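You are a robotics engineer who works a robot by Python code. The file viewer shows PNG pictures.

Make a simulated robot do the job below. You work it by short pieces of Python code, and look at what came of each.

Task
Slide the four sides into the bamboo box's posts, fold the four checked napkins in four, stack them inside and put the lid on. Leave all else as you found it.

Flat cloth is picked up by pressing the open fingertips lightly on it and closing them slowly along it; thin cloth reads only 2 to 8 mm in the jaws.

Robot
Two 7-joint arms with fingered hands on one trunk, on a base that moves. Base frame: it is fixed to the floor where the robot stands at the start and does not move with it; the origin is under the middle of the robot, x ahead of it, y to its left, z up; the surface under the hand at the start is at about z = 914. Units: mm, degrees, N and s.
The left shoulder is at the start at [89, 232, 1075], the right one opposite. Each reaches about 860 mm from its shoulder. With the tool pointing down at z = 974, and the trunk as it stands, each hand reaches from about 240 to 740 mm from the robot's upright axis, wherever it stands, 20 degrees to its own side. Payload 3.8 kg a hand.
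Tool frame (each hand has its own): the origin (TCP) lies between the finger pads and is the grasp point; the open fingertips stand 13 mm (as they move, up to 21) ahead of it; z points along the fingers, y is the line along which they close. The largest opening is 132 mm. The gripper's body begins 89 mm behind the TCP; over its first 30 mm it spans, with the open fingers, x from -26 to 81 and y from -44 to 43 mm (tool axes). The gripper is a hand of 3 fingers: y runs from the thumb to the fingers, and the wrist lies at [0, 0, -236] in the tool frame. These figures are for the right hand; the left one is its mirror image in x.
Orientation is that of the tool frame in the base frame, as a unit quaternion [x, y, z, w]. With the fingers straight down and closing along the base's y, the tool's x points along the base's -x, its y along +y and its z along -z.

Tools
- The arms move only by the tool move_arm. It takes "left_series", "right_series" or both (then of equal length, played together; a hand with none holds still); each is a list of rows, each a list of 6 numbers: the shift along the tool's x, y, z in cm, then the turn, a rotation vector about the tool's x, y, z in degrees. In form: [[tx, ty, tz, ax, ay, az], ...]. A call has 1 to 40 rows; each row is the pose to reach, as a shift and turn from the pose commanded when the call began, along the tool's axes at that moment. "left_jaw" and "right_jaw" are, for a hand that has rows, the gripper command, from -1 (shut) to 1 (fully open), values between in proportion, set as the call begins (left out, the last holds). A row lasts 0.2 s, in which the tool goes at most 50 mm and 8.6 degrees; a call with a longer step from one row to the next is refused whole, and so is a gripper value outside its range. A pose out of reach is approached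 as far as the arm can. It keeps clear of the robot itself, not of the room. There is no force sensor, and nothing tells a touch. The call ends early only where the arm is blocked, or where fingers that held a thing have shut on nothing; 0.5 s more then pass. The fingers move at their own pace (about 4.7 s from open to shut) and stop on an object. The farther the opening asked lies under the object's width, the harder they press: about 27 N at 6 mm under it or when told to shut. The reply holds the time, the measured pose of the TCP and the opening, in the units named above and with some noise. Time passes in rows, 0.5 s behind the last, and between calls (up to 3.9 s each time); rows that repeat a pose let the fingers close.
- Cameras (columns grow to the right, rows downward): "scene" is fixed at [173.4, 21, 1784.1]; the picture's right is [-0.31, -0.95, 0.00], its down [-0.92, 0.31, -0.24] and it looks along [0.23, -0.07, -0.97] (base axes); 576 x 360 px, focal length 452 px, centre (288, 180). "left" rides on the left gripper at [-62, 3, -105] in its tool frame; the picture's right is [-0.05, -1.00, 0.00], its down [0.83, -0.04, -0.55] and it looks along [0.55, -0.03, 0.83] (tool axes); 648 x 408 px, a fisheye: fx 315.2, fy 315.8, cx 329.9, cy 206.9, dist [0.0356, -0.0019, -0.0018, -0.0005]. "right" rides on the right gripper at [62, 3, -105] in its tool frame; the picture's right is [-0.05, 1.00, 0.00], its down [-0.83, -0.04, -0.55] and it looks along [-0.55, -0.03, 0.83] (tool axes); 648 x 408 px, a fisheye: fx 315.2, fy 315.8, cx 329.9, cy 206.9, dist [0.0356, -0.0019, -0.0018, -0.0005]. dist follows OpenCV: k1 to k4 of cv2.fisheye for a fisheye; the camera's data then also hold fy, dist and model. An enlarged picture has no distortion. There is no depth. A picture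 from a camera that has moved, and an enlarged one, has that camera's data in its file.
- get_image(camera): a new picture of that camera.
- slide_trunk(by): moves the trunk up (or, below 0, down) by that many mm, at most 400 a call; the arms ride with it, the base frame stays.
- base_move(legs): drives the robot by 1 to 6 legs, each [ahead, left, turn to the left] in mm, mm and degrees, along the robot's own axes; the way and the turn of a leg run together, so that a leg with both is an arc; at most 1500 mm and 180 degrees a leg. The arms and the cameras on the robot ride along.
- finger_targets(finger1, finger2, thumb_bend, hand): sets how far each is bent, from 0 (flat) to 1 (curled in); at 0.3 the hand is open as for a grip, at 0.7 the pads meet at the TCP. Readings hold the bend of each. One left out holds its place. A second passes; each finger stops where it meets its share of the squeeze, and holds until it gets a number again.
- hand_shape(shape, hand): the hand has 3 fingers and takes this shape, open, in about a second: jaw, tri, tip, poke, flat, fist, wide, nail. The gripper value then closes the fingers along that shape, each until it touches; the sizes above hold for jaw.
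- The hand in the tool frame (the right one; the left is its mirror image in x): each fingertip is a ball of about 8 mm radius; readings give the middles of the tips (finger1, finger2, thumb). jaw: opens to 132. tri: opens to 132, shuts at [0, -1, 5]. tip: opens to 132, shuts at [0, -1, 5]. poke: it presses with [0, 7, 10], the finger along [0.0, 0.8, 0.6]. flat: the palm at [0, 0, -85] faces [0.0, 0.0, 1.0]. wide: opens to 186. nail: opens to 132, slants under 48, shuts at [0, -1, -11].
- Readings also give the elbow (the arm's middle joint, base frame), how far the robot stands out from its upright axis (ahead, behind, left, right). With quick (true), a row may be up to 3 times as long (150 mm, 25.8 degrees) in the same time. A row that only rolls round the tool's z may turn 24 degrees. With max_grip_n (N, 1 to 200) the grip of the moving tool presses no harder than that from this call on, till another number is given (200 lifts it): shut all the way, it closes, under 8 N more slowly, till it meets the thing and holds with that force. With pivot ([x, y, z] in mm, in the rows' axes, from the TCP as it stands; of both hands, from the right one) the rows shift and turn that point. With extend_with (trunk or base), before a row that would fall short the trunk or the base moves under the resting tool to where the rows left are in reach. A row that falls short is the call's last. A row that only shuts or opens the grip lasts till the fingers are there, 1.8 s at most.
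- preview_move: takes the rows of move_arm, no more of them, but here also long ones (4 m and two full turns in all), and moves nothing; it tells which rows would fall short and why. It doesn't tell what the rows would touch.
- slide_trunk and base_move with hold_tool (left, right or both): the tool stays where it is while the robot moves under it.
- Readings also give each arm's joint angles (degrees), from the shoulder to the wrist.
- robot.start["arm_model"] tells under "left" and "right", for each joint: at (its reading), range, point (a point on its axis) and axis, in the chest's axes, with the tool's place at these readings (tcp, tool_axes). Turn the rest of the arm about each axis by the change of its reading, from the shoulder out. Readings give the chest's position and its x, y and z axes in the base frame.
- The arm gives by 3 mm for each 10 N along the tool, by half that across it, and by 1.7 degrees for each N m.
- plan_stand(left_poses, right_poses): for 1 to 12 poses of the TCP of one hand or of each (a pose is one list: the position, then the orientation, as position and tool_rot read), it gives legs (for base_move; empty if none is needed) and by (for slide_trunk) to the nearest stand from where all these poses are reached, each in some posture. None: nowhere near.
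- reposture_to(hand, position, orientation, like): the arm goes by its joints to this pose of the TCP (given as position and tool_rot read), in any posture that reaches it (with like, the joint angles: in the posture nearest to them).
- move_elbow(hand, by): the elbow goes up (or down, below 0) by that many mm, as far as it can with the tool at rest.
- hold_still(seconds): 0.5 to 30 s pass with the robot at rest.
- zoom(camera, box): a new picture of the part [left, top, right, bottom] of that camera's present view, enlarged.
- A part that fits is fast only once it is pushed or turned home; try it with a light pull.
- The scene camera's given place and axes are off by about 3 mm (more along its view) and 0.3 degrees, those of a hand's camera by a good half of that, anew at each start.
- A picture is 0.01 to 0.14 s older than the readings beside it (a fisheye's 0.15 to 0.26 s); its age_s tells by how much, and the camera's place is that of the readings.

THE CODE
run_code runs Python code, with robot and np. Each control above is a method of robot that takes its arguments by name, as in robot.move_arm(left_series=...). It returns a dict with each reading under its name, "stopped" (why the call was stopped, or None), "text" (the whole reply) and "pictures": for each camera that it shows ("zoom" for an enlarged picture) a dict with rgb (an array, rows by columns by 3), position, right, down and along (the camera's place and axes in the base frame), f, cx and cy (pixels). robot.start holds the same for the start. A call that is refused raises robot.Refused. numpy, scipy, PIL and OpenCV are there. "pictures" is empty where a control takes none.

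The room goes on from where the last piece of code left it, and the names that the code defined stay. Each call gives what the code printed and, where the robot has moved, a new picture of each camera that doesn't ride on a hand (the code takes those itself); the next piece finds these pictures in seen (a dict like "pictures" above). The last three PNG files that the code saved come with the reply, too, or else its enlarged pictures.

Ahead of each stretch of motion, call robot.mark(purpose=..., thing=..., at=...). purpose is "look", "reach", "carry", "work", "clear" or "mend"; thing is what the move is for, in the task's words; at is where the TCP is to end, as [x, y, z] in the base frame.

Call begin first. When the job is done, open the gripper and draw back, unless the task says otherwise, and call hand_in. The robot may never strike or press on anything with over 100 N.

Request:
begin()

```text
The code runs in /workdir/runs/start0.
t: 0.0
left_position: [541.9, 208.8, 1055.9]
left_tool_rot: [0.003, 1.0, -0.002, -0.001]
left_finger_gap: 132.0
left_shape: jaw
left_bend: [0.3, 0.3, 0.3]
left_fingertips: [[-12.1, 74.2, 4.7], [12.0, 74.1, 5.1], [0.2, -75.2, 4.4]]
left_joint angles: [148.1, 68.0, -97.6, 83.2, -60.7, 97.8, -45.6]
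left_elbow: [316.0, 397.1, 1237.1]
right_position: [427.9, -227.8, 1028.8]
right_tool_rot: [0.003, 1.0, 0.004, 0.001]
right_finger_gap: 132.0
right_shape: jaw
right_bend: [0.3, 0.3, 0.3]
right_fingertips: [[11.8, 73.8, 5.1], [-12.3, 73.6, 4.3], [-0.9, -74.6, 4.0]]
right_joint angles: [142.2, 85.1, -84.5, 113.9, 119.4, -98.2, -28.9]
right_elbow: [261.9, -472.1, 1206.1]
trunk travel left (down, up): [-359.0, 123.0]
robot x, y, heading: [-4.5, -2.9, 0.1]
stands out: [630.0, 280.0, 480.0, 540.0]
chest position: [44.8, -0.1, 1058.2]
chest axes: [[0.8805, 0.0, -0.4741], [0.0, 1.0, 0.0], [0.4741, 0.0, 0.8805]]
at 0 s; pictures: scene
```

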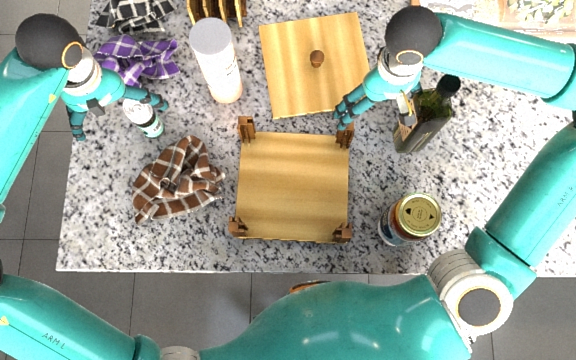

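```python
import numpy as np, cv2, json
from PIL import Image
print(robot.start.keys())
print(robot.start['arm_model'])
def save(p,name,s=1):
    im=Image.fromarray(p['rgb'])
    if s!=1: im=im.resize((int(im.width*s),int(im.height*s)),Image.LANCZOS)
    im.save(name)
P={}
for c in ['scene','left','right']:
    r=robot.get_image(camera=c)
    p=r['pictures'][c]; P[c]=p
    print(c,{k:v for k,v in p.items() if k!='rgb'})
    save(p,c+'.png',2)
```

```text
dict_keys(['stopped', 'text', 't', 'left_position', 'left_tool_rot', 'left_finger_gap', 'left_shape', 'left_bend', 'left_fingertips', 'left_joint angles', 'left_elbow', 'right_position', 'right_tool_rot', 'right_finger_gap', 'right_shape', 'right_bend', 'right_fingertips', 'right_joint angles', 'right_elbow', 'trunk travel left (down, up)', 'robot x, y, heading', 'stands out', 'chest position', 'chest axes', 'pictures', 'arm_model'])
{'left': {'at': [148.08, 68.04, -97.64, 83.23, -60.71, 97.84, -45.61], 'range': [[-66.0, 170.0], [-23.0, 147.0], [-147.0, 147.0], [2.0, 144.0], [-164.0, 164.0], [-115.0, 115.0], [-172.0, 172.0]], 'point': [[20.0, 173.9, 0.0], [30.8, 231.8, 36.0], [63.1, 288.1, 107.7], [153.8, 396.8, 285.9], [214.6, 350.3, 349.8], [326.9, 209.5, 442.1], [352.9, 209.3, 393.6]], 'axis': [[0.0, -0.9553, -0.2955], [-0.8488, -0.1563, 0.5051], [-0.3338, -0.5825, -0.7411], [0.7867, 0.2609, -0.5594], [-0.555, 0.6958, -0.456], [0.6207, 0.7113, 0.3299], [-0.473, 0.0041, 0.881]], 'slides': [False, False, False, False, False, False, False], 'tcp': [438.7, 208.6, 233.9], 'tool_axes': [[-0.881, 0.0048, -0.473], [0.0062, 1.0, -0.0013], [0.473, -0.0041, -0.881]]}, 'right': {'at': [142.21, 85.1, -84.5, 113.88, 119.45, -98.22, -28.89], 'range': [[-66.0, 170.0], [-23.0, 147.0], [-147.0, 147.0], [2.0, 144.0], [-164.0, 164.0], [-115.0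, 115.0], [-172.0, 172.0]], 'point': [[20.0, -173.9, 0.0], [32.5, -232.1, 34.9], [54.8, -309.3, 88.8], [121.3, -471.8, 233.7], [167.1, -404.1, 290.8], [238.8, -229.5, 363.9], [264.9, -229.1, 315.5]], 'axis': [[0.0, -0.9553, 0.2955], [0.7902, -0.1811, -0.5855], [0.2304, -0.7974, 0.5577], [-0.841, 0.1251, 0.5264], [0.3543, 0.8626, 0.3611], [0.7695, -0.4883, 0.4116], [0.4752, 0.0073, -0.8798]], 'slides': [False, False, False, False, False, False, False], 'tcp': [351.1, -227.8, 155.9], 'tool_axes': [[-0.8799, 0.006, -0.4752], [0.0018, 1.0, 0.0092], [0.4752, 0.0073, -0.8798]]}}
scene {'position': array([ 173.4,   21. , 1784.1]), 'right': array([-0.3141, -0.9494,  0.    ]), 'down': array([-0.9221,  0.3051, -0.2379]), 'along': array([ 0.2259, -0.0747, -0.9713]), 'f': 452.4, 'cx': 288.0, 'cy': 180.0, 'age_s': 0.04}
left {'position': array([ 603.4,  211.8, 1160.5]), 'right': array([ 0.0476, -0.9989,  0.0046]), 'down': array([-0.8304, -0.0371,  0.5558]), 'along': array([-0.5551, -0.0303, -0.8312]), 'f': 315.2, 'cx': 329.9, 'cy': 206.9, 'fy': 315.8, 'dist': array([ 0.0356, -0.0019, -0.0018, -0.0005]), 'model': 'fisheye', 'age_s': 0.226}
right {'position': array([ 365.4, -224.6, 1133.8]), 'right': array([0.0576, 0.9983, 0.0069]), 'down': array([ 0.8293, -0.0517,  0.5563]), 'along': array([ 0.5557, -0.0263, -0.8309]), 'f': 315.2, 'cx': 329.9, 'cy': 206.9, 'fy': 315.8, 'dist': array([ 0.0356, -0.0019, -0.0018, -0.0005]), 'model': 'fisheye', 'age_s': 0.215}
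at 0 s; pictures: scene.png, left.png, right.png
```

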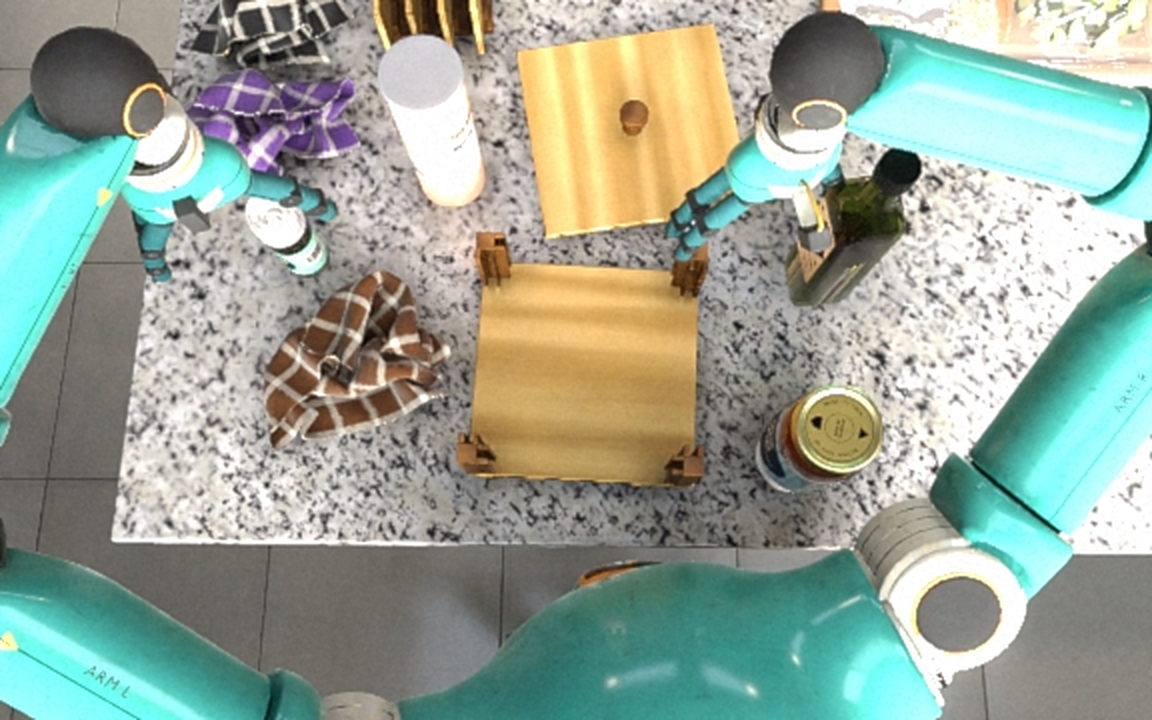

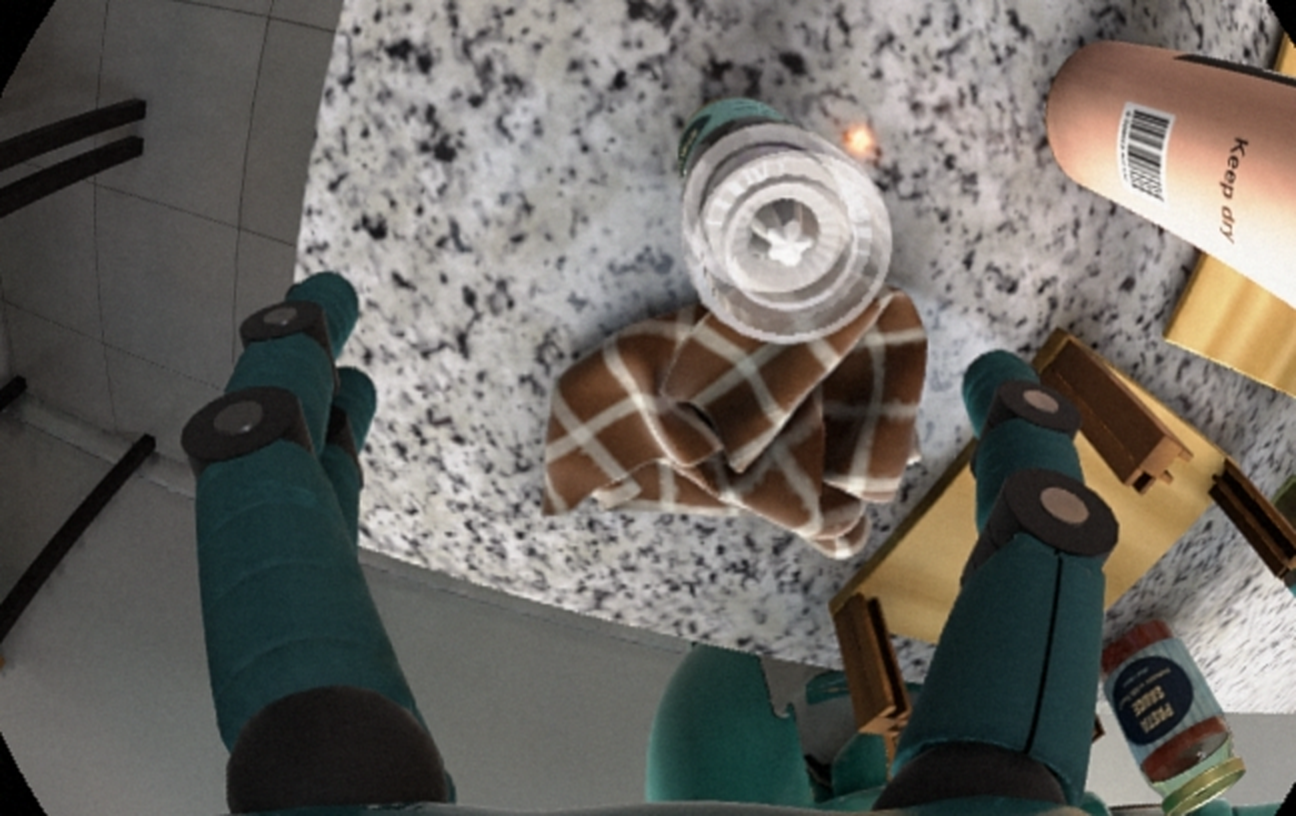

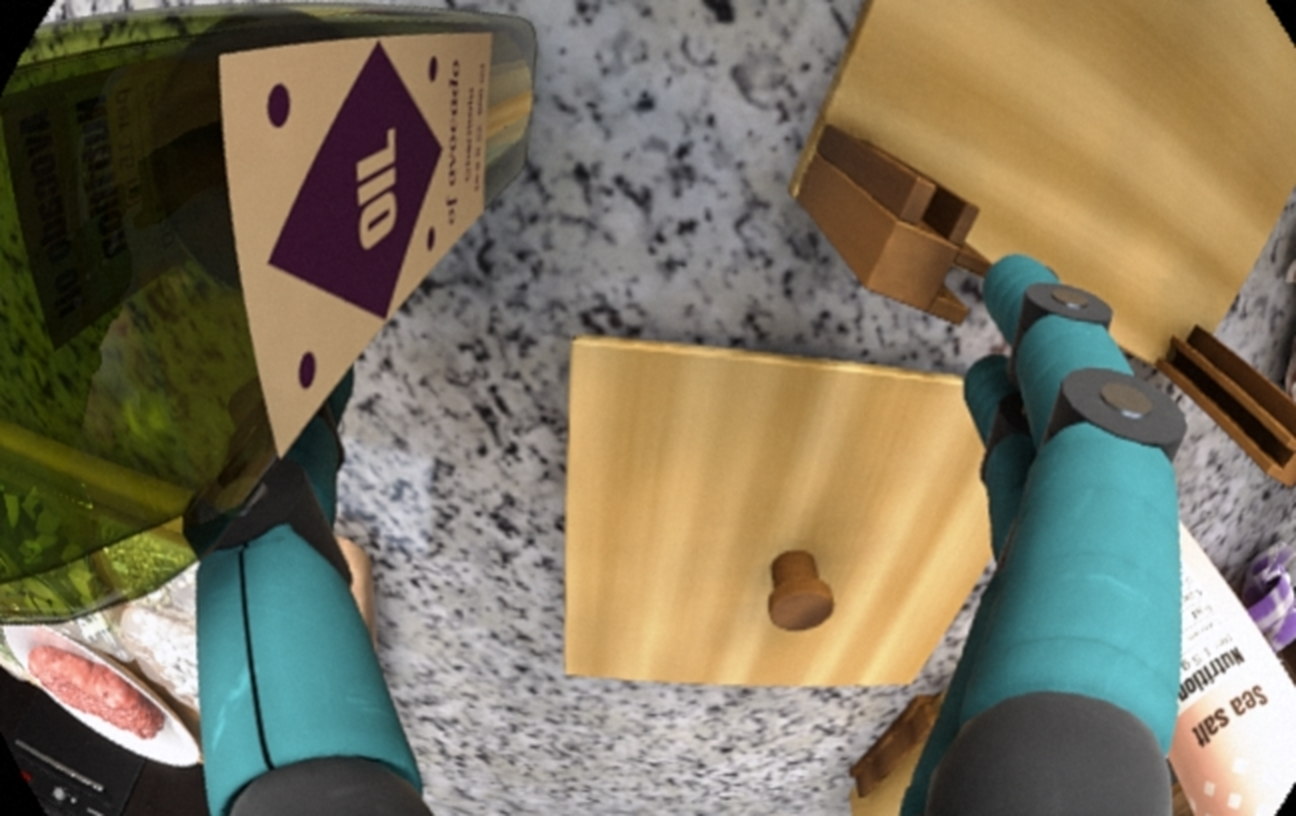

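```python
from scipy.spatial.transform import Rotation as Rot
def ray(p,u,v):
    if p.get('model')=='fisheye':
        K=np.array([[p['f'],0,p['cx']],[0,p['fy'],p['cy']],[0,0,1.]])
        xd=(u-p['cx'])/p['f']; yd=(v-p['cy'])/p['fy']
        td=np.hypot(xd,yd); k=p['dist']; t=td
        for i in range(20):
            t2=t*t
            fv=t*(1+k[0]*t2+k[1]*t2**2+k[2]*t2**3+k[3]*t2**4)-td
            df=1+3*k[0]*t2+5*k[1]*t2**2+7*k[2]*t2**3+9*k[3]*t2**4
            t-=fv/df
        s=np.sin(t)/td if td>1e-9 else 1
        d=xd*s*p['right']+yd*s*p['down']+np.cos(t)*p['along']
    else:
        d=(u-p['cx'])/p['f']*p['right']+(v-p['cy'])/p['f']*p['down']+p['along']
    return d/np.linalg.norm(d)
def onz(p,u,v,z=914):
    d=ray(p,u,v); t=(z-p['position'][2])/d[2]
    return p['position']+t*d
def proj(p,X):
    X=np.asarray(X,float); d=X-p['position']
    x=d@p['right'];y=d@p['down'];z=d@p['along']
    if p.get('model')=='fisheye':
        r=np.hypot(x,y); t=np.arctan2(r,z); k=p['dist']; t2=t*t
        td=t*(1+k[0]*t2+k[1]*t2**2+k[2]*t2**3+k[3]*t2**4)
        s=td/np.maximum(r,1e-9)
        return np.stack([p['cx']+p['f']*x*s,p['cy']+p['fy']*y*s],-1)
    return np.stack([p['cx']+p['f']*x/z,p['cy']+p['f']*y/z],-1)
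def tri(obs):
    A=np.zeros((3,3));b=np.zeros(3)
    for p,u,v in obs:
        d=ray(p,u,v);M=np.eye(3)-np.outer(d,d);A+=M;b+=M@p['position']
    X=np.linalg.solve(A,b)
    return X,[float(np.linalg.norm(np.cross(ray(p,u,v),X-p['position']))) for p,u,v in obs]
def zoom(cam,box,name=None):
    r=robot.zoom(camera=cam,box=list(box)); p=r['pictures']['zoom']
    if name: save(p,name)
    return p
np.set_printoptions(precision=1,suppress=True)
S=P['scene']
for n,(u,v) in dict(tl=(0,0),tr=(576,0),bl=(0,360),br=(576,360),c0=(56,271),c1=(576,276),c2=(92,0),box=(293,185),lid=(316,65),brown=(180,180),purple=(140,60),black=(140,15),rack=(215,10)).items():
    print(n,onz(S,u,v))
Z1=zoom('scene',[210,95,380,265],'z1.png')
Z2=zoom('scene',[70,0,270,125],'z2.png')
Z3=zoom('scene',[240,0,440,125],'z3.png')
print(Z1['rgb'].shape,{k:v for k,v in Z1.items() if k!='rgb'})
```

```text
tl [960.2 426.3 914. ]
tr [ 563.3 -773.5  914. ]
bl [221.5 552.5 914. ]
br [-104.9 -434.2  914. ]
c0 [345.4 425.3 914. ]
c1 [  28.9 -502.2  914. ]
c2 [896.8 234.6 914. ]
box [363.  -52.1 914. ]
lid [ 594.5 -180.6  914. ]
brown [442.9 157.1 914. ]
purple [722.6 169.5 914. ]
black [827.5 143.6 914. ]
rack [788.1 -14.7 914. ]
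(360, 576, 3) {'position': array([ 173.4,   21. , 1784.1]), 'right': array([-0.3, -0.9,  0. ]), 'down': array([-0.9,  0.3, -0.2]), 'along': array([ 0.2, -0.1, -1. ]), 'f': 957.9, 'cx': 273.2, 'cy': 180.0, 'age_s': 0.04}
at 0 s; pictures: z1.png, z2.png, z3.png
```

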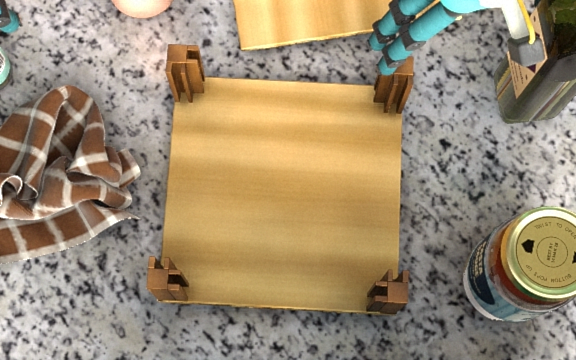

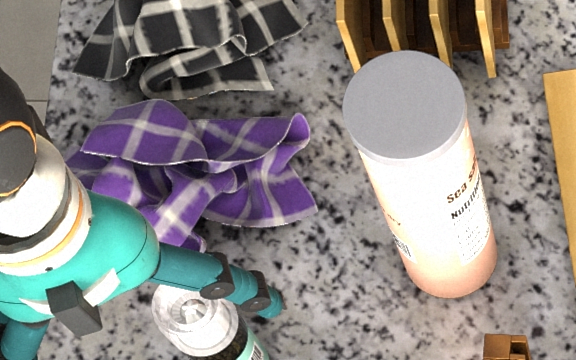

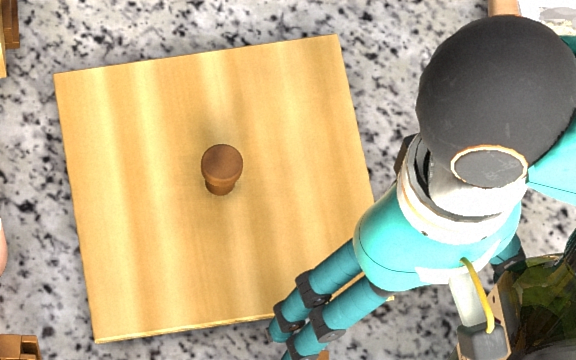

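```python
a=onz(S,56,271); b=onz(S,576,276.5)
e=(a-b)[:2]; e/=np.linalg.norm(e); TH=np.degrees(np.arctan2(-e[0],e[1])); print('table yaw',TH)
TH=-18.85
def Rz(d): 
    c,s=np.cos(np.radians(d)),np.sin(np.radians(d)); return np.array([[c,-s,0],[s,c,0],[0,0,1.]])
RT=Rz(TH)
def T2B(X): return np.asarray(X,float)@RT.T
def B2T(X): return np.asarray(X,float)@RT
def ortho(p,x0,x1,y0,y1,z=914,s=1.0,grid=50,name=None):
    # picture: up = +x_t, left = +y_t
    H=int((x1-x0)*s);W=int((y1-y0)*s)
    xs=x1-(np.arange(H)+.5)/s; ys=y1-(np.arange(W)+.5)/s
    Y,X=np.meshgrid(ys,xs)
    Pt=T2B(np.stack([X,Y,np.full_like(X,z)],-1))
    uv=proj(p,Pt).astype(np.float32)
    zz=(Pt-p['position'])@p['along']
    if p.get('model')!='fisheye': uv[zz<=0]=-10
    im=cv2.remap(p['rgb'],uv[...,0],uv[...,1],cv2.INTER_CUBIC)
    im=np.ascontiguousarray(im)
    if grid:
        ov=im.copy()
        for x in range(int(np.ceil(x0/grid))*grid,int(x1)+1,grid):
            r=int((x1-x)*s); cv2.line(ov,(0,r),(W,r),(255,0,0),1)
        for y in range(int(np.ceil(y0/grid))*grid,int(y1)+1,grid):
            c=int((y1-y)*s); cv2.line(ov,(c,0),(c,H),(255,0,0),1)
        im=cv2.addWeighted(ov,.35,im,.65,0)
        for x in range(int(np.ceil(x0/grid))*grid,int(x1)+1,grid):
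            r=int((x1-x)*s); cv2.putText(im,str(x),(2,r-2),0,.42,(0,0,0),3);cv2.putText(im,str(x),(2,r-2),0,.42,(255,255,0),1)
        for y in range(int(np.ceil(y0/grid))*grid,int(y1)+1,grid):
            c=int((y1-y)*s); cv2.putText(im,str(y),(c+2,12),0,.42,(0,0,0),3);cv2.putText(im,str(y),(c+2,12),0,.42,(255,255,0),1)
    if name: Image.fromarray(im).save(name)
    return im
ortho(S,100,850,-650,700,s=1,name='o1.png')
ortho(P['right'],100,1400,-900,600,s=.8,grid=100,name='o2.png')
ortho(P['left'],0,900,-300,700,s=1,grid=100,name='o3.png')
print(B2T(robot.start['left_position']),B2T(robot.start['right_position']))
```

```text
table yaw -18.900149356132168
[ 445.4  372.7 1055.9] [ 478.6  -77.3 1028.8]
at 0 s; pictures: o1.png, o2.png, o3.png
```

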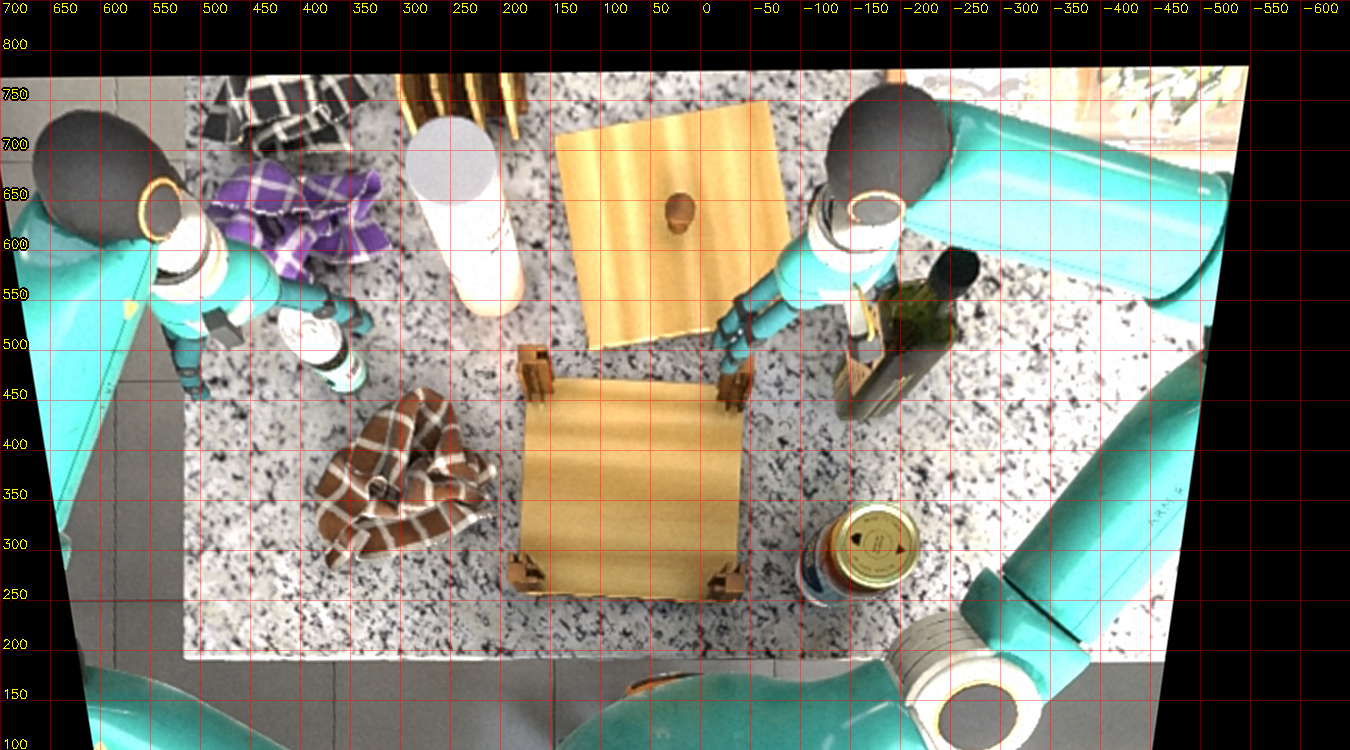

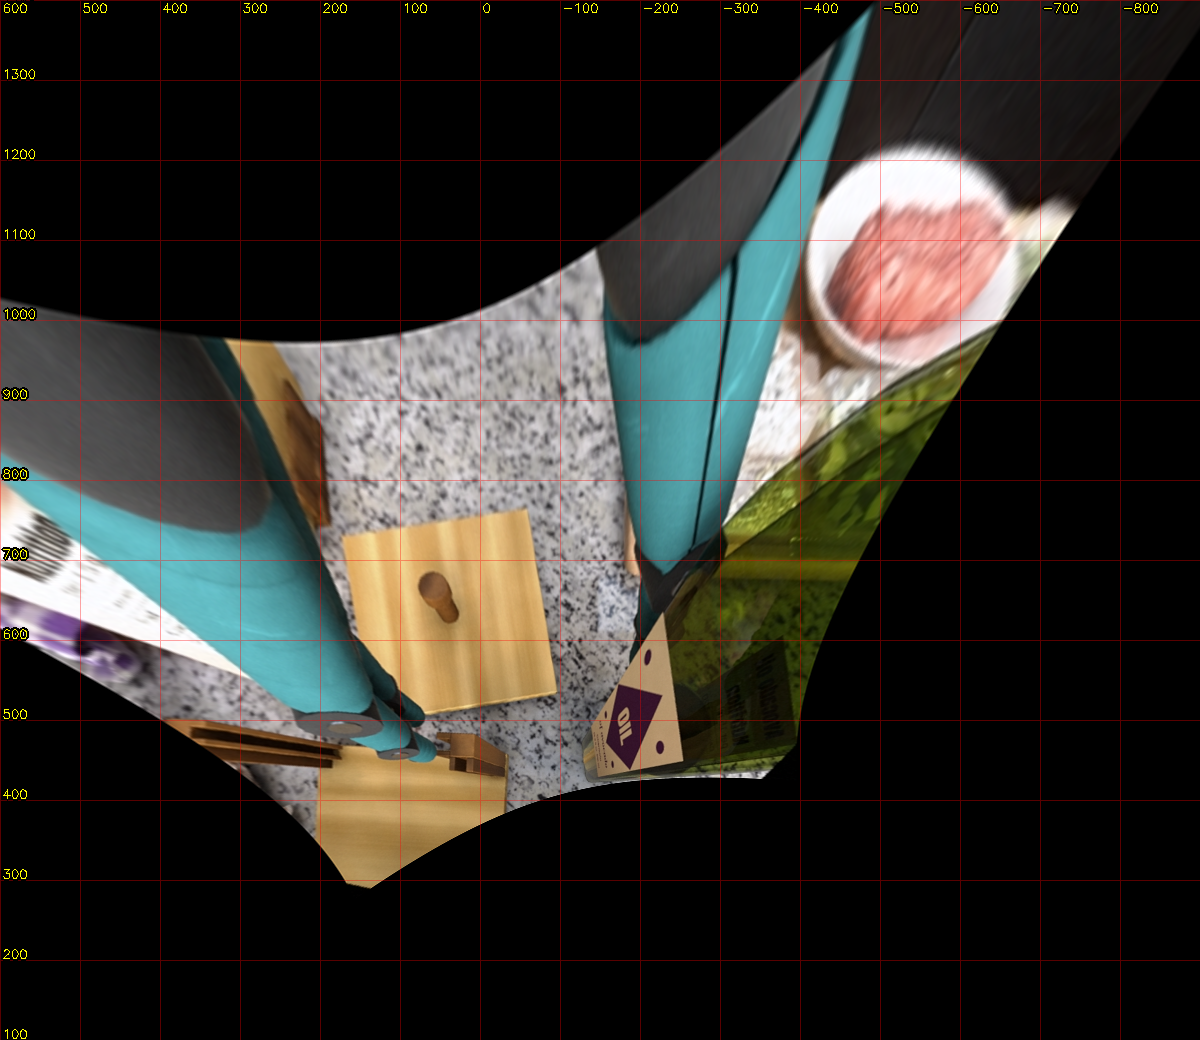

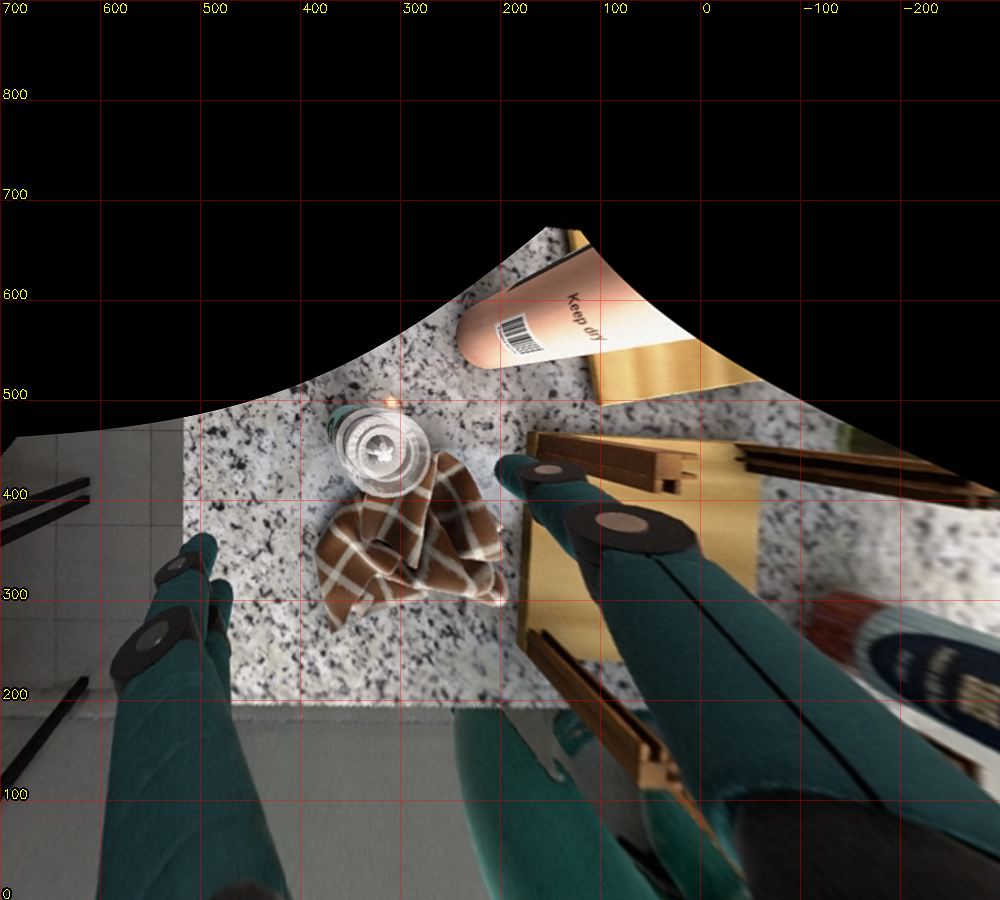

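```python
Z4=zoom('scene',[370,60,480,165],'z1.png')
Z5=zoom('left',[250,280,560,408],'z2.png')
Z6=zoom('left',[0,0,250,408],'z3.png')
def quat(R): return Rot.from_matrix(R).as_quat()
def Rdown(yaw,frame='T'):
    R0=np.diag([-1.,1,-1]); return (RT if frame=='T' else np.eye(3))@Rz(yaw)@R0
for X in [(810,240,1000),(870,410,920),(750,410,920),(627,20,940),(400,-400,920)]:
  for yaw in (0,):
    pose=list(T2B(X))+list(quat(Rdown(yaw)))
    for h in('left','right'):
        try:
            r=robot.plan_stand(**{h+'_poses':[pose]}); print(X,h,r['text'])
        except Exception as e: print(X,h,e)
```

```text
(810, 240, 1000) left legs: [[75.0, 75.0, 0.0], [0.0, 0.0, -60.0]]
by: 100.0
(810, 240, 1000) right legs: [[675.0, 675.0, 0.0]]
by: 100.0
(870, 410, 920) left legs: [[600.0, 675.0, 0.0], [0.0, 0.0, -90.0]]
by: 0.0
(870, 410, 920) right legs: [[525.0, 675.0, 0.0]]
by: 0.0
(750, 410, 920) left legs: [[75.0, 75.0, 0.0], [0.0, 0.0, -60.0]]
by: 100.0
(750, 410, 920) right legs: [[375.0, 675.0, 0.0]]
by: 0.0
(627, 20, 940) left legs: [[0.0, 0.0, -60.0]]
by: 0.0
(627, 20, 940) right legs: [[0.0, 0.0, 15.0]]
by: 0.0
(400, -400, 920) left legs: [[-150.0, -375.0, 0.0]]
by: 0.0
(400, -400, 920) right legs: []
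by: 0.0
at 0 s; pictures: scene, z1.png, z2.png, z3.png
```

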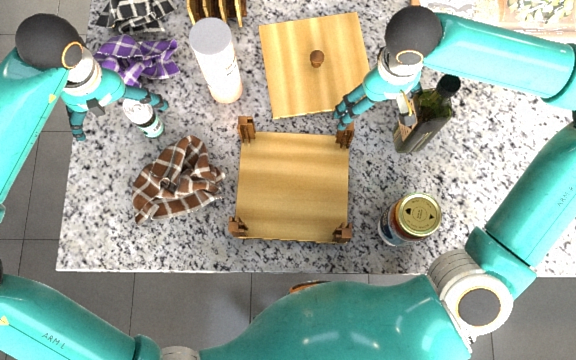

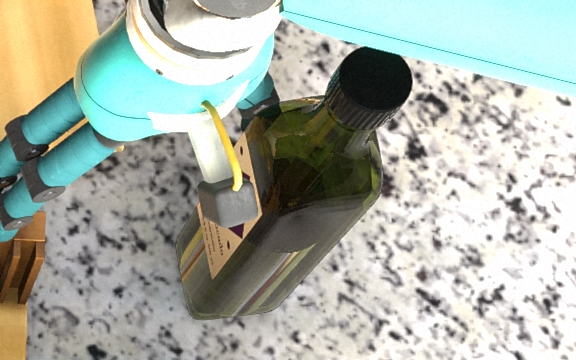

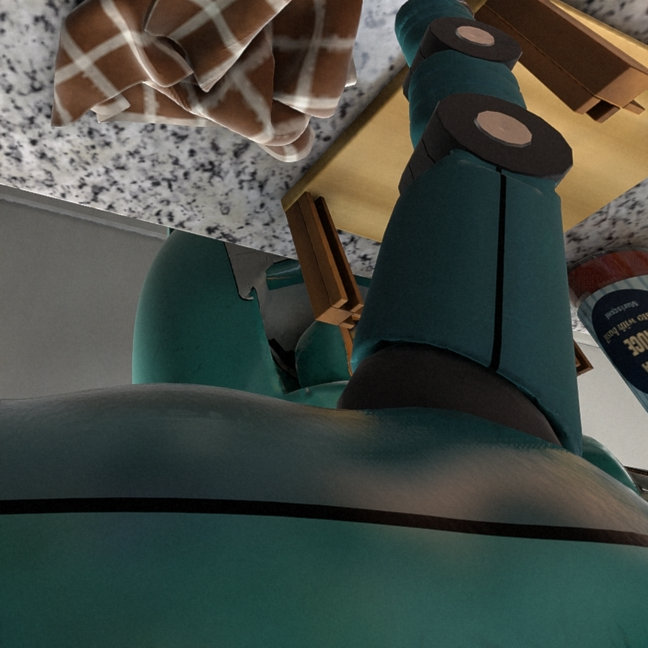

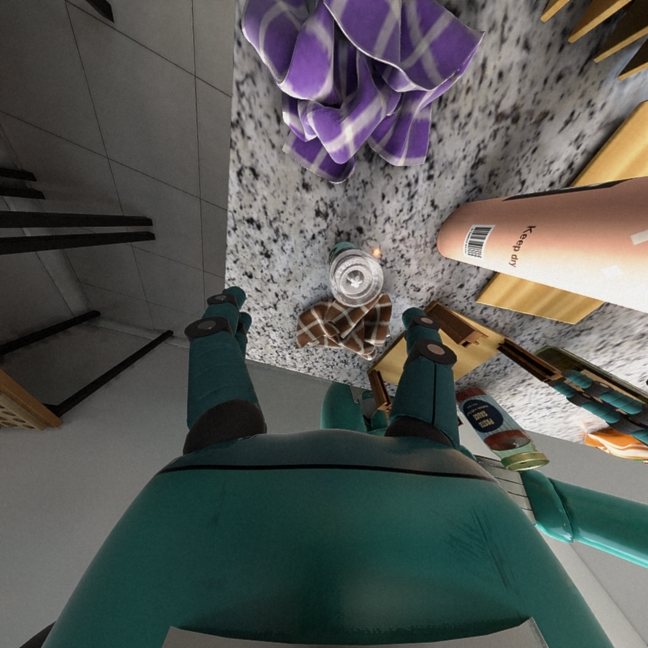

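```python
for z in (Z5,Z6): print({k:v for k,v in z.items() if k!='rgb'})
ZL=zoom('left',[0,0,648,408],'z1.png')
ZR=zoom('right',[0,0,648,408],'z2.png')
for z in (ZL,ZR): print({k:v for k,v in z.items() if k!='rgb'})
```

```text
{'position': array([ 603.4,  211.8, 1160.5]), 'right': array([ 0., -1.,  0.]), 'down': array([-0.8, -0. ,  0.6]), 'along': array([-0.6, -0. , -0.8]), 'f': 486.7, 'cx': 143.8, 'cy': 45.7, 'age_s': 0.226}
{'position': array([ 603.4,  211.8, 1160.5]), 'right': array([ 0., -1.,  0.]), 'down': array([-0.8, -0. ,  0.6]), 'along': array([-0.6, -0. , -0.8]), 'f': 151.1, 'cx': 323.8, 'cy': 323.8, 'age_s': 0.226}
{'position': array([ 603.4,  211.8, 1160.5]), 'right': array([ 0., -1.,  0.]), 'down': array([-0.8, -0. ,  0.6]), 'along': array([-0.6, -0. , -0.8]), 'f': 151.1, 'cx': 323.8, 'cy': 323.8, 'age_s': 0.226}
{'position': array([ 365.4, -224.6, 1133.8]), 'right': array([0.1, 1. , 0. ]), 'down': array([ 0.8, -0.1,  0.6]), 'along': array([ 0.6, -0. , -0.8]), 'f': 151.1, 'cx': 323.8, 'cy': 323.8, 'age_s': 0.215}
at 0 s; pictures: z1.png, z2.png
```

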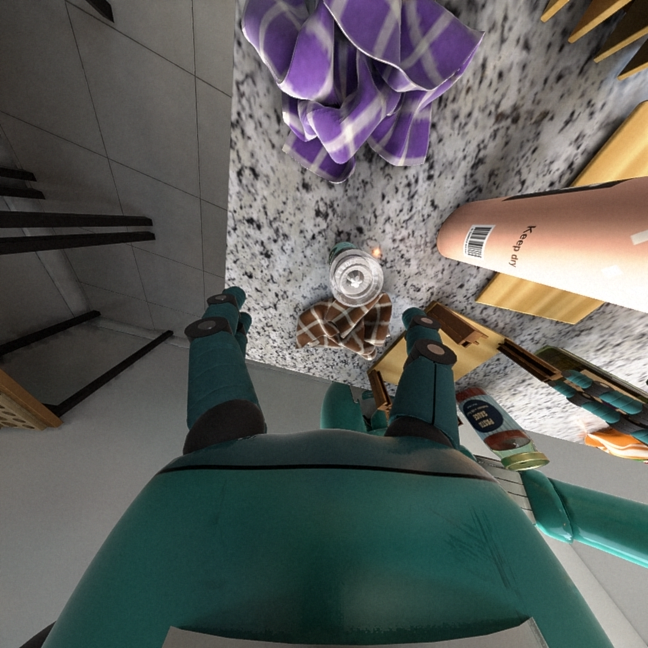

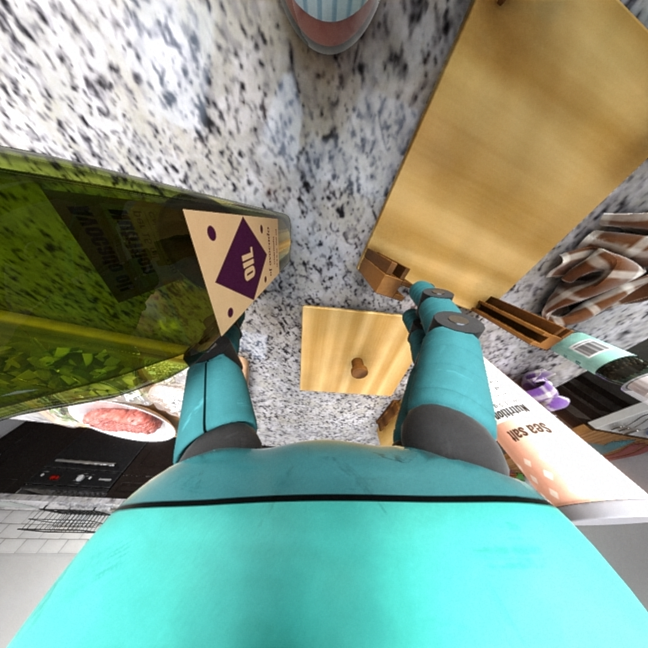

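```python
PZ={}
for n,(u,v) in dict(FL=(247,129),FR=(345,134),NL=(238,227),NR=(343,233)).items():
    PZ[n]=zoom('scene',[u-24,v-20,u+24,v+20])
    print(n,PZ[n]['f'],PZ[n]['cx'],PZ[n]['cy'])
im=np.vstack([np.hstack([PZ['FL']['rgb'],PZ['FR']['rgb']]),np.hstack([PZ['NL']['rgb'],PZ['NR']['rgb']])])
Image.fromarray(im).save('z1.png')
ZR1=zoom('right',[380,40,520,180],'z2.png')
ZL1=zoom('left',[490,150,648,300],'z3.png')
```

```text
FL 4071.2 657.0 639.0
FR 4071.2 -225.0 594.0
NL 4071.2 738.0 -243.0
NR 4071.2 -207.0 -297.0
at 0 s; pictures: z1.png, z2.png, z3.png
```

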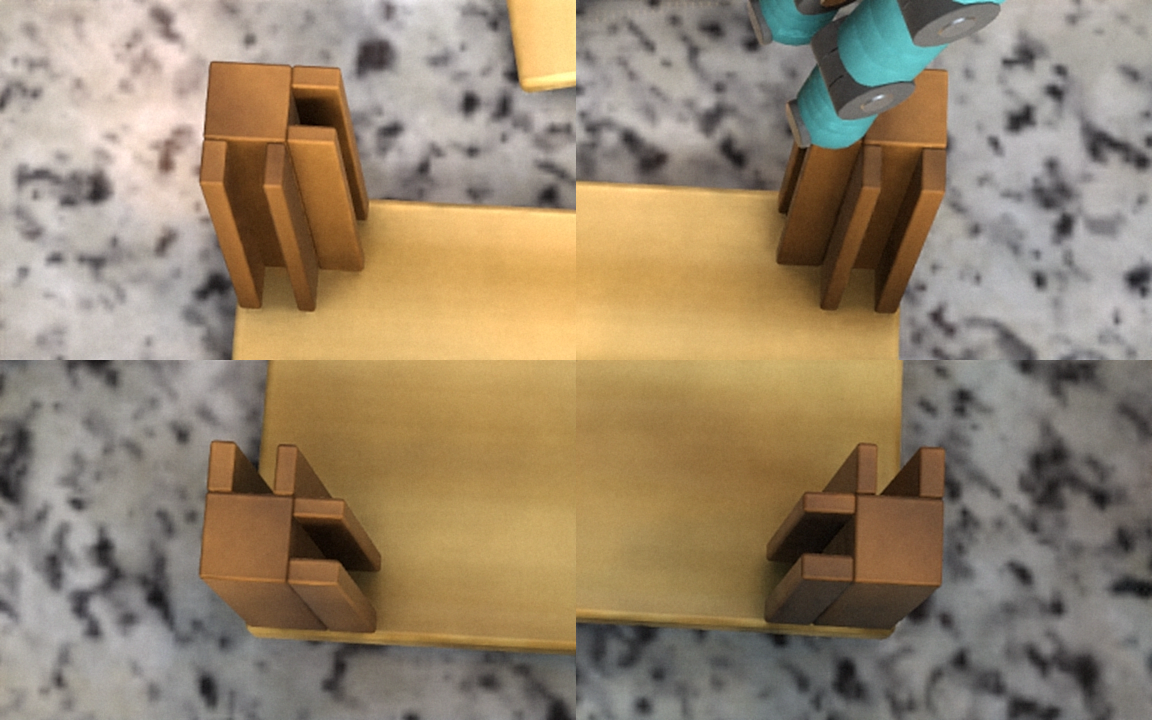

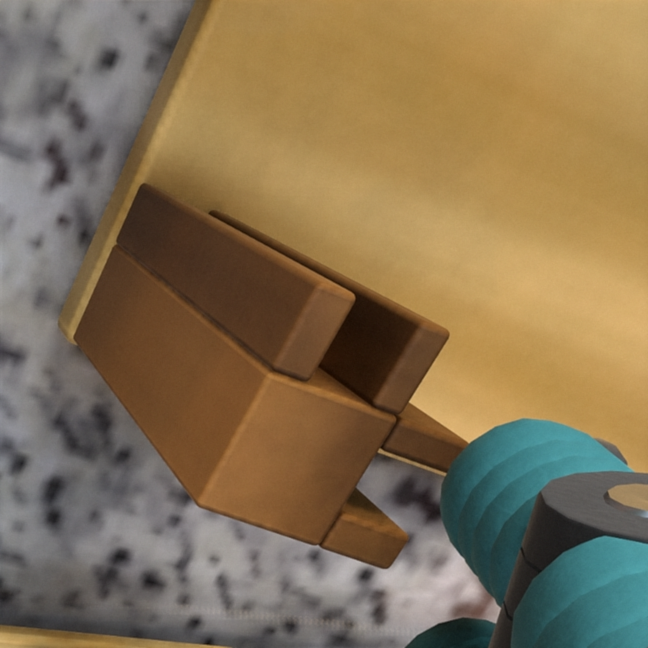

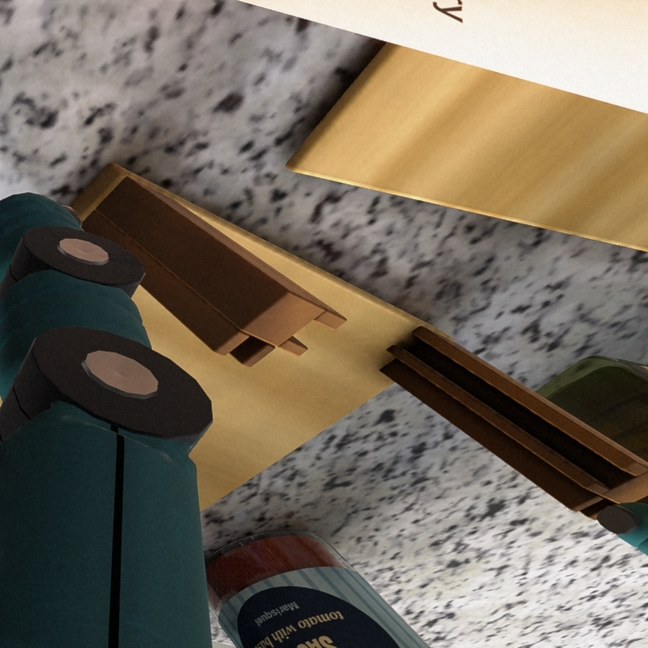

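```python
def tT(obs):
    X,e=tri(obs); return B2T(X),np.round(e,1)
print('FR far right top',tT([(PZ['FR'],371,70),(ZR1,198,505)]))
print('FR lipR near right',tT([(PZ['FR'],368,191),(ZR1,320,285)]))
print('FR lipR near left',tT([(PZ['FR'],346,190),(ZR1,355,295)]))
print('FR lipL near right',tT([(PZ['FR'],304,186),(ZR1,422,325)]))
print('FR lipL near left',tT([(PZ['FR'],286,185),(ZR1,449,333)]))
print('FR lipR bottom near right',tT([(PZ['FR'],319,312),(ZR1,143,183)]))
print('FL far left top',tT([(PZ['FL'],210,62),(ZL1,287,290)]))
print('FL far lip right far',tT([(PZ['FL'],340,68),(ZL1,347,319)]))
print('FL lipL near left',tT([(PZ['FL'],201,180),(ZL1,221,353)]))
for n,pts in dict(FL=[(210,62),(291,65),(287,141),(205,137),(201,180),(223,182),(263,183),(283,184),(340,68),(339,86),(335,127)],FR=[(371,70),(370,148),(368,191),(346,190),(304,186),(286,185)],
  NL=[(201,216),(289,220),(293,136),(207,132),(211,81),(234,82),(279,85),(297,86),(345,141),(344,155),(339,201),(338,226)],NR=[(365,226),(278,222),(281,135),(367,139),(368,88),(345,87),(301,85),(283,84),(229,133),(229,150),(227,195),(226,219)]).items():
    print(n,[tuple(B2T(onz(PZ[n],u,v,1005))[:2].round(1)) for u,v in pts])
```

```text
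FR far right top (array([ 453.1,  -40.5, 1018.1]), array([0.8, 0.8]))
FR lipR near right (array([ 428.1,  -39.3, 1018.2]), array([0.3, 0.3]))
FR lipR near left (array([ 428.2,  -35.1, 1017.7]), array([0.5, 0.5]))
FR lipL near right (array([ 429. ,  -26.8, 1017.5]), array([0.6, 0.6]))
FR lipL near left (array([ 429.2,  -23.3, 1017.1]), array([0.7, 0.7]))
FR lipR bottom near right (array([427.4, -38.9, 943.8]), array([0.4, 0.4]))
FL far left top (array([ 468.3,  170.6, 1003.4]), array([0.9, 0.9]))
FL far lip right far (array([ 467.1,  143.9, 1003.9]), array([0.8, 0.8]))
FL lipL near left (array([ 442.4,  171.2, 1005.2]), array([0.5, 0.5]))
FL [(np.float64(468.5), np.float64(170.1)), (np.float64(468.0), np.float64(153.6)), (np.float64(451.6), np.float64(153.9)), (np.float64(452.3), np.float64(170.6)), (np.float64(443.0), np.float64(171.0)), (np.float64(442.6), np.float64(166.6)), (np.float64(442.5), np.float64(158.5)), (np.float64(442.3), np.float64(154.4)), (np.float64(467.5), np.float64(143.5)), (np.float64(463.6), np.float64(143.6)), (np.float64(454.7), np.float64(144.2))]
FR [(np.float64(459.1), np.float64(-42.5)), (np.float64(442.3), np.float64(-41.8)), (np.float64(433.1), np.float64(-41.2)), (np.float64(433.2), np.float64(-36.8)), (np.float64(434.0), np.float64(-28.3)), (np.float64(434.2), np.float64(-24.7))]
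NL [(np.float64(256.6), np.float64(179.8)), (np.float64(256.0), np.float64(162.9)), (np.float64(272.2), np.float64(162.7)), (np.float64(272.8), np.float64(179.3)), (np.float64(282.7), np.float64(179.0)), (np.float64(282.6), np.float64(174.5)), (np.float64(282.1), np.float64(165.8)), (np.float64(281.9), np.float64(162.3)), (np.float64(271.3), np.float64(152.7)), (np.float64(268.6), np.float64(152.8)), (np.float64(259.7), np.float64(153.5)), (np.float64(254.9), np.float64(153.5))]
NR [(np.float64(246.3), np.float64(-32.5)), (np.float64(247.0), np.float64(-15.9)), (np.float64(263.6), np.float64(-16.8)), (np.float64(263.0), np.float64(-33.3)), (np.float64(272.9), np.float64(-33.7)), (np.float64(273.0), np.float64(-29.3)), (np.float64(273.3), np.float64(-20.8)), (np.float64(273.5), np.float64(-17.4)), (np.float64(263.9), np.float64(-6.8)), (np.float64(260.7), np.float64(-6.7)), (np.float64(252.0), np.float64(-6.2)), (np.float64(247.4), np.float64(-6.0))]
at 0 s; pictures: none, as the robot has not moved
```

```python
print('orange',[B2T(onz(ZL,u,v,925)) for u,v in [(585,440),(610,440),(645,445),(645,458),(605,430)]])
print('legs',[B2T(onz(ZL,u,v,0)) for u,v in [(150,221),(153,236),(170,334),(98,314),(42,195),(35,176),(110,18)]])
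print('skirting',[B2T(onz(ZL,u,v,0)) for u,v in [(185,337),(130,322),(80,290),(30,235)]])
ZL2=zoom('left',[560,280,648,408],'z1.png'); print(ZL2['f'],ZL2['cx'],ZL2['cy'])
ZL3=zoom('left',[0,0,120,200],'z2.png'); print(ZL3['f'],ZL3['cx'],ZL3['cy'])
ZL4=zoom('left',[0,200,120,408],'z3.png'); print(ZL4['f'],ZL4['cx'],ZL4['cy'])
```

```text
orange [array([ 220.1, -823.6,  925. ]), array([ 255.8, -917.7,  925. ]), array([  280.4, -1127.1,   925. ]), array([  200.1, -1367.9,   925. ]), array([ 298.2, -777.7,  925. ])]
legs [array([ 108.9, 1415.9,    0. ]), array([  20.5, 1415.9,    0. ]), array([-866.9, 1439.2,    0. ]), array([-844.9, 1990.3,    0. ]), array([  23.9, 1972.4,    0. ]), array([ 115.5, 1960.6,    0. ]), array([ 816.2, 1413.6,    0. ])]
skirting [array([-855.7, 1309.4,    0. ]), array([-842.6, 1754.8,    0. ]), array([-625.2, 2034.8,    0. ]), array([-269.1, 2164.3,    0. ])]
348.0 -98.4 -98.4
305.8 655.6 655.6
297.5 637.8 9.8
at 0 s; pictures: z1.png, z2.png, z3.png
```

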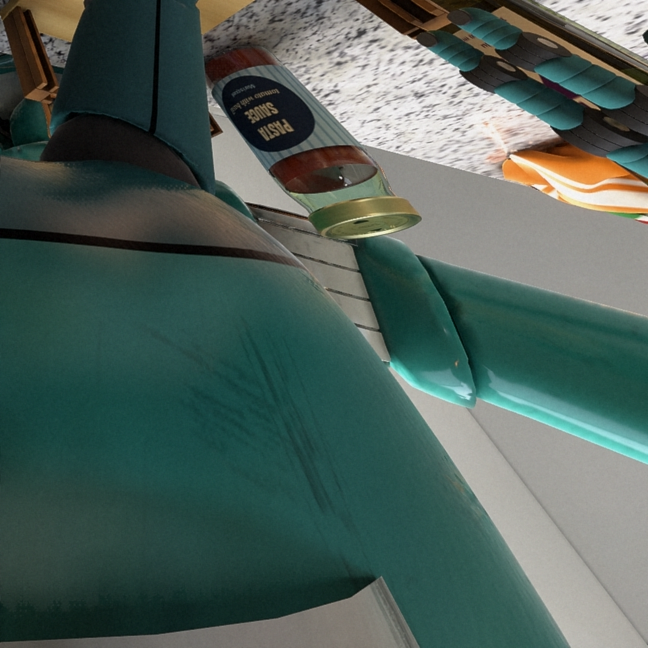

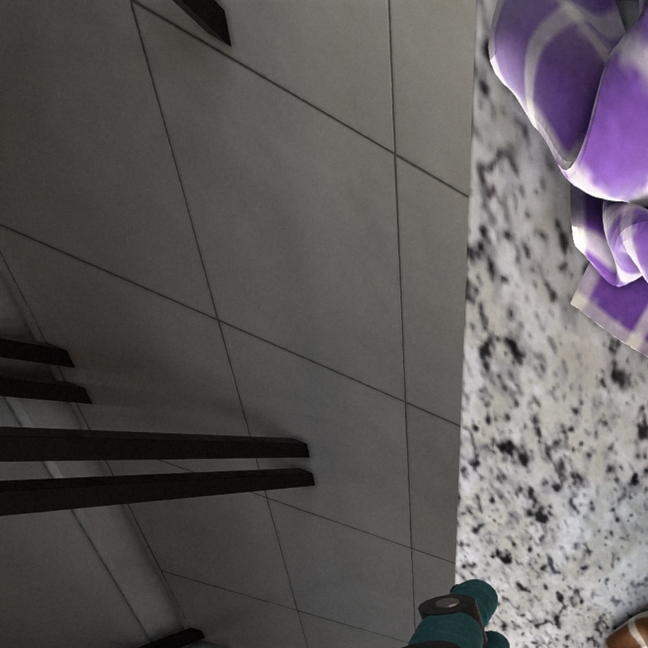

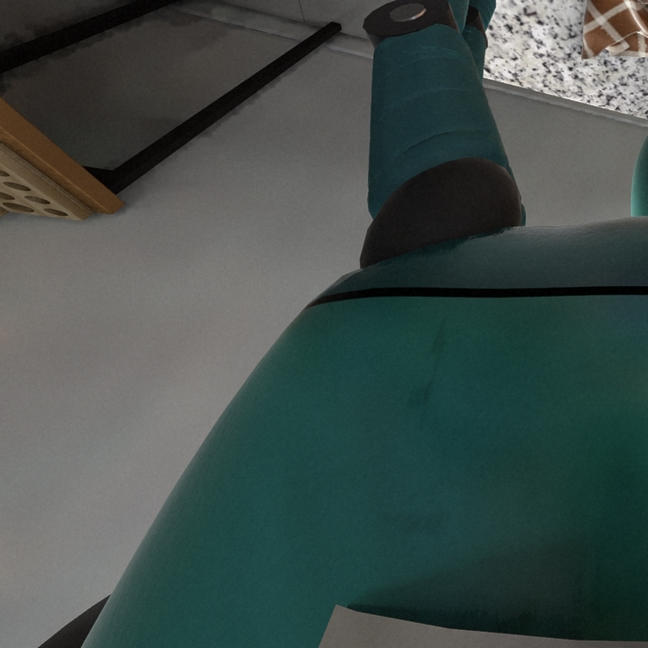

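```python
ZB=zoom('scene',[125,130,235,230]); save(ZB,'z1.png',2)
ZB2=zoom('left',[260,130,480,290]); save(ZB2,'z2.png',1.5)
ZP=zoom('left',[200,0,480,60]); save(ZP,'z3.png',1.5)
```

```text
at 0 s; pictures: z1.png, z2.png, z3.png
```

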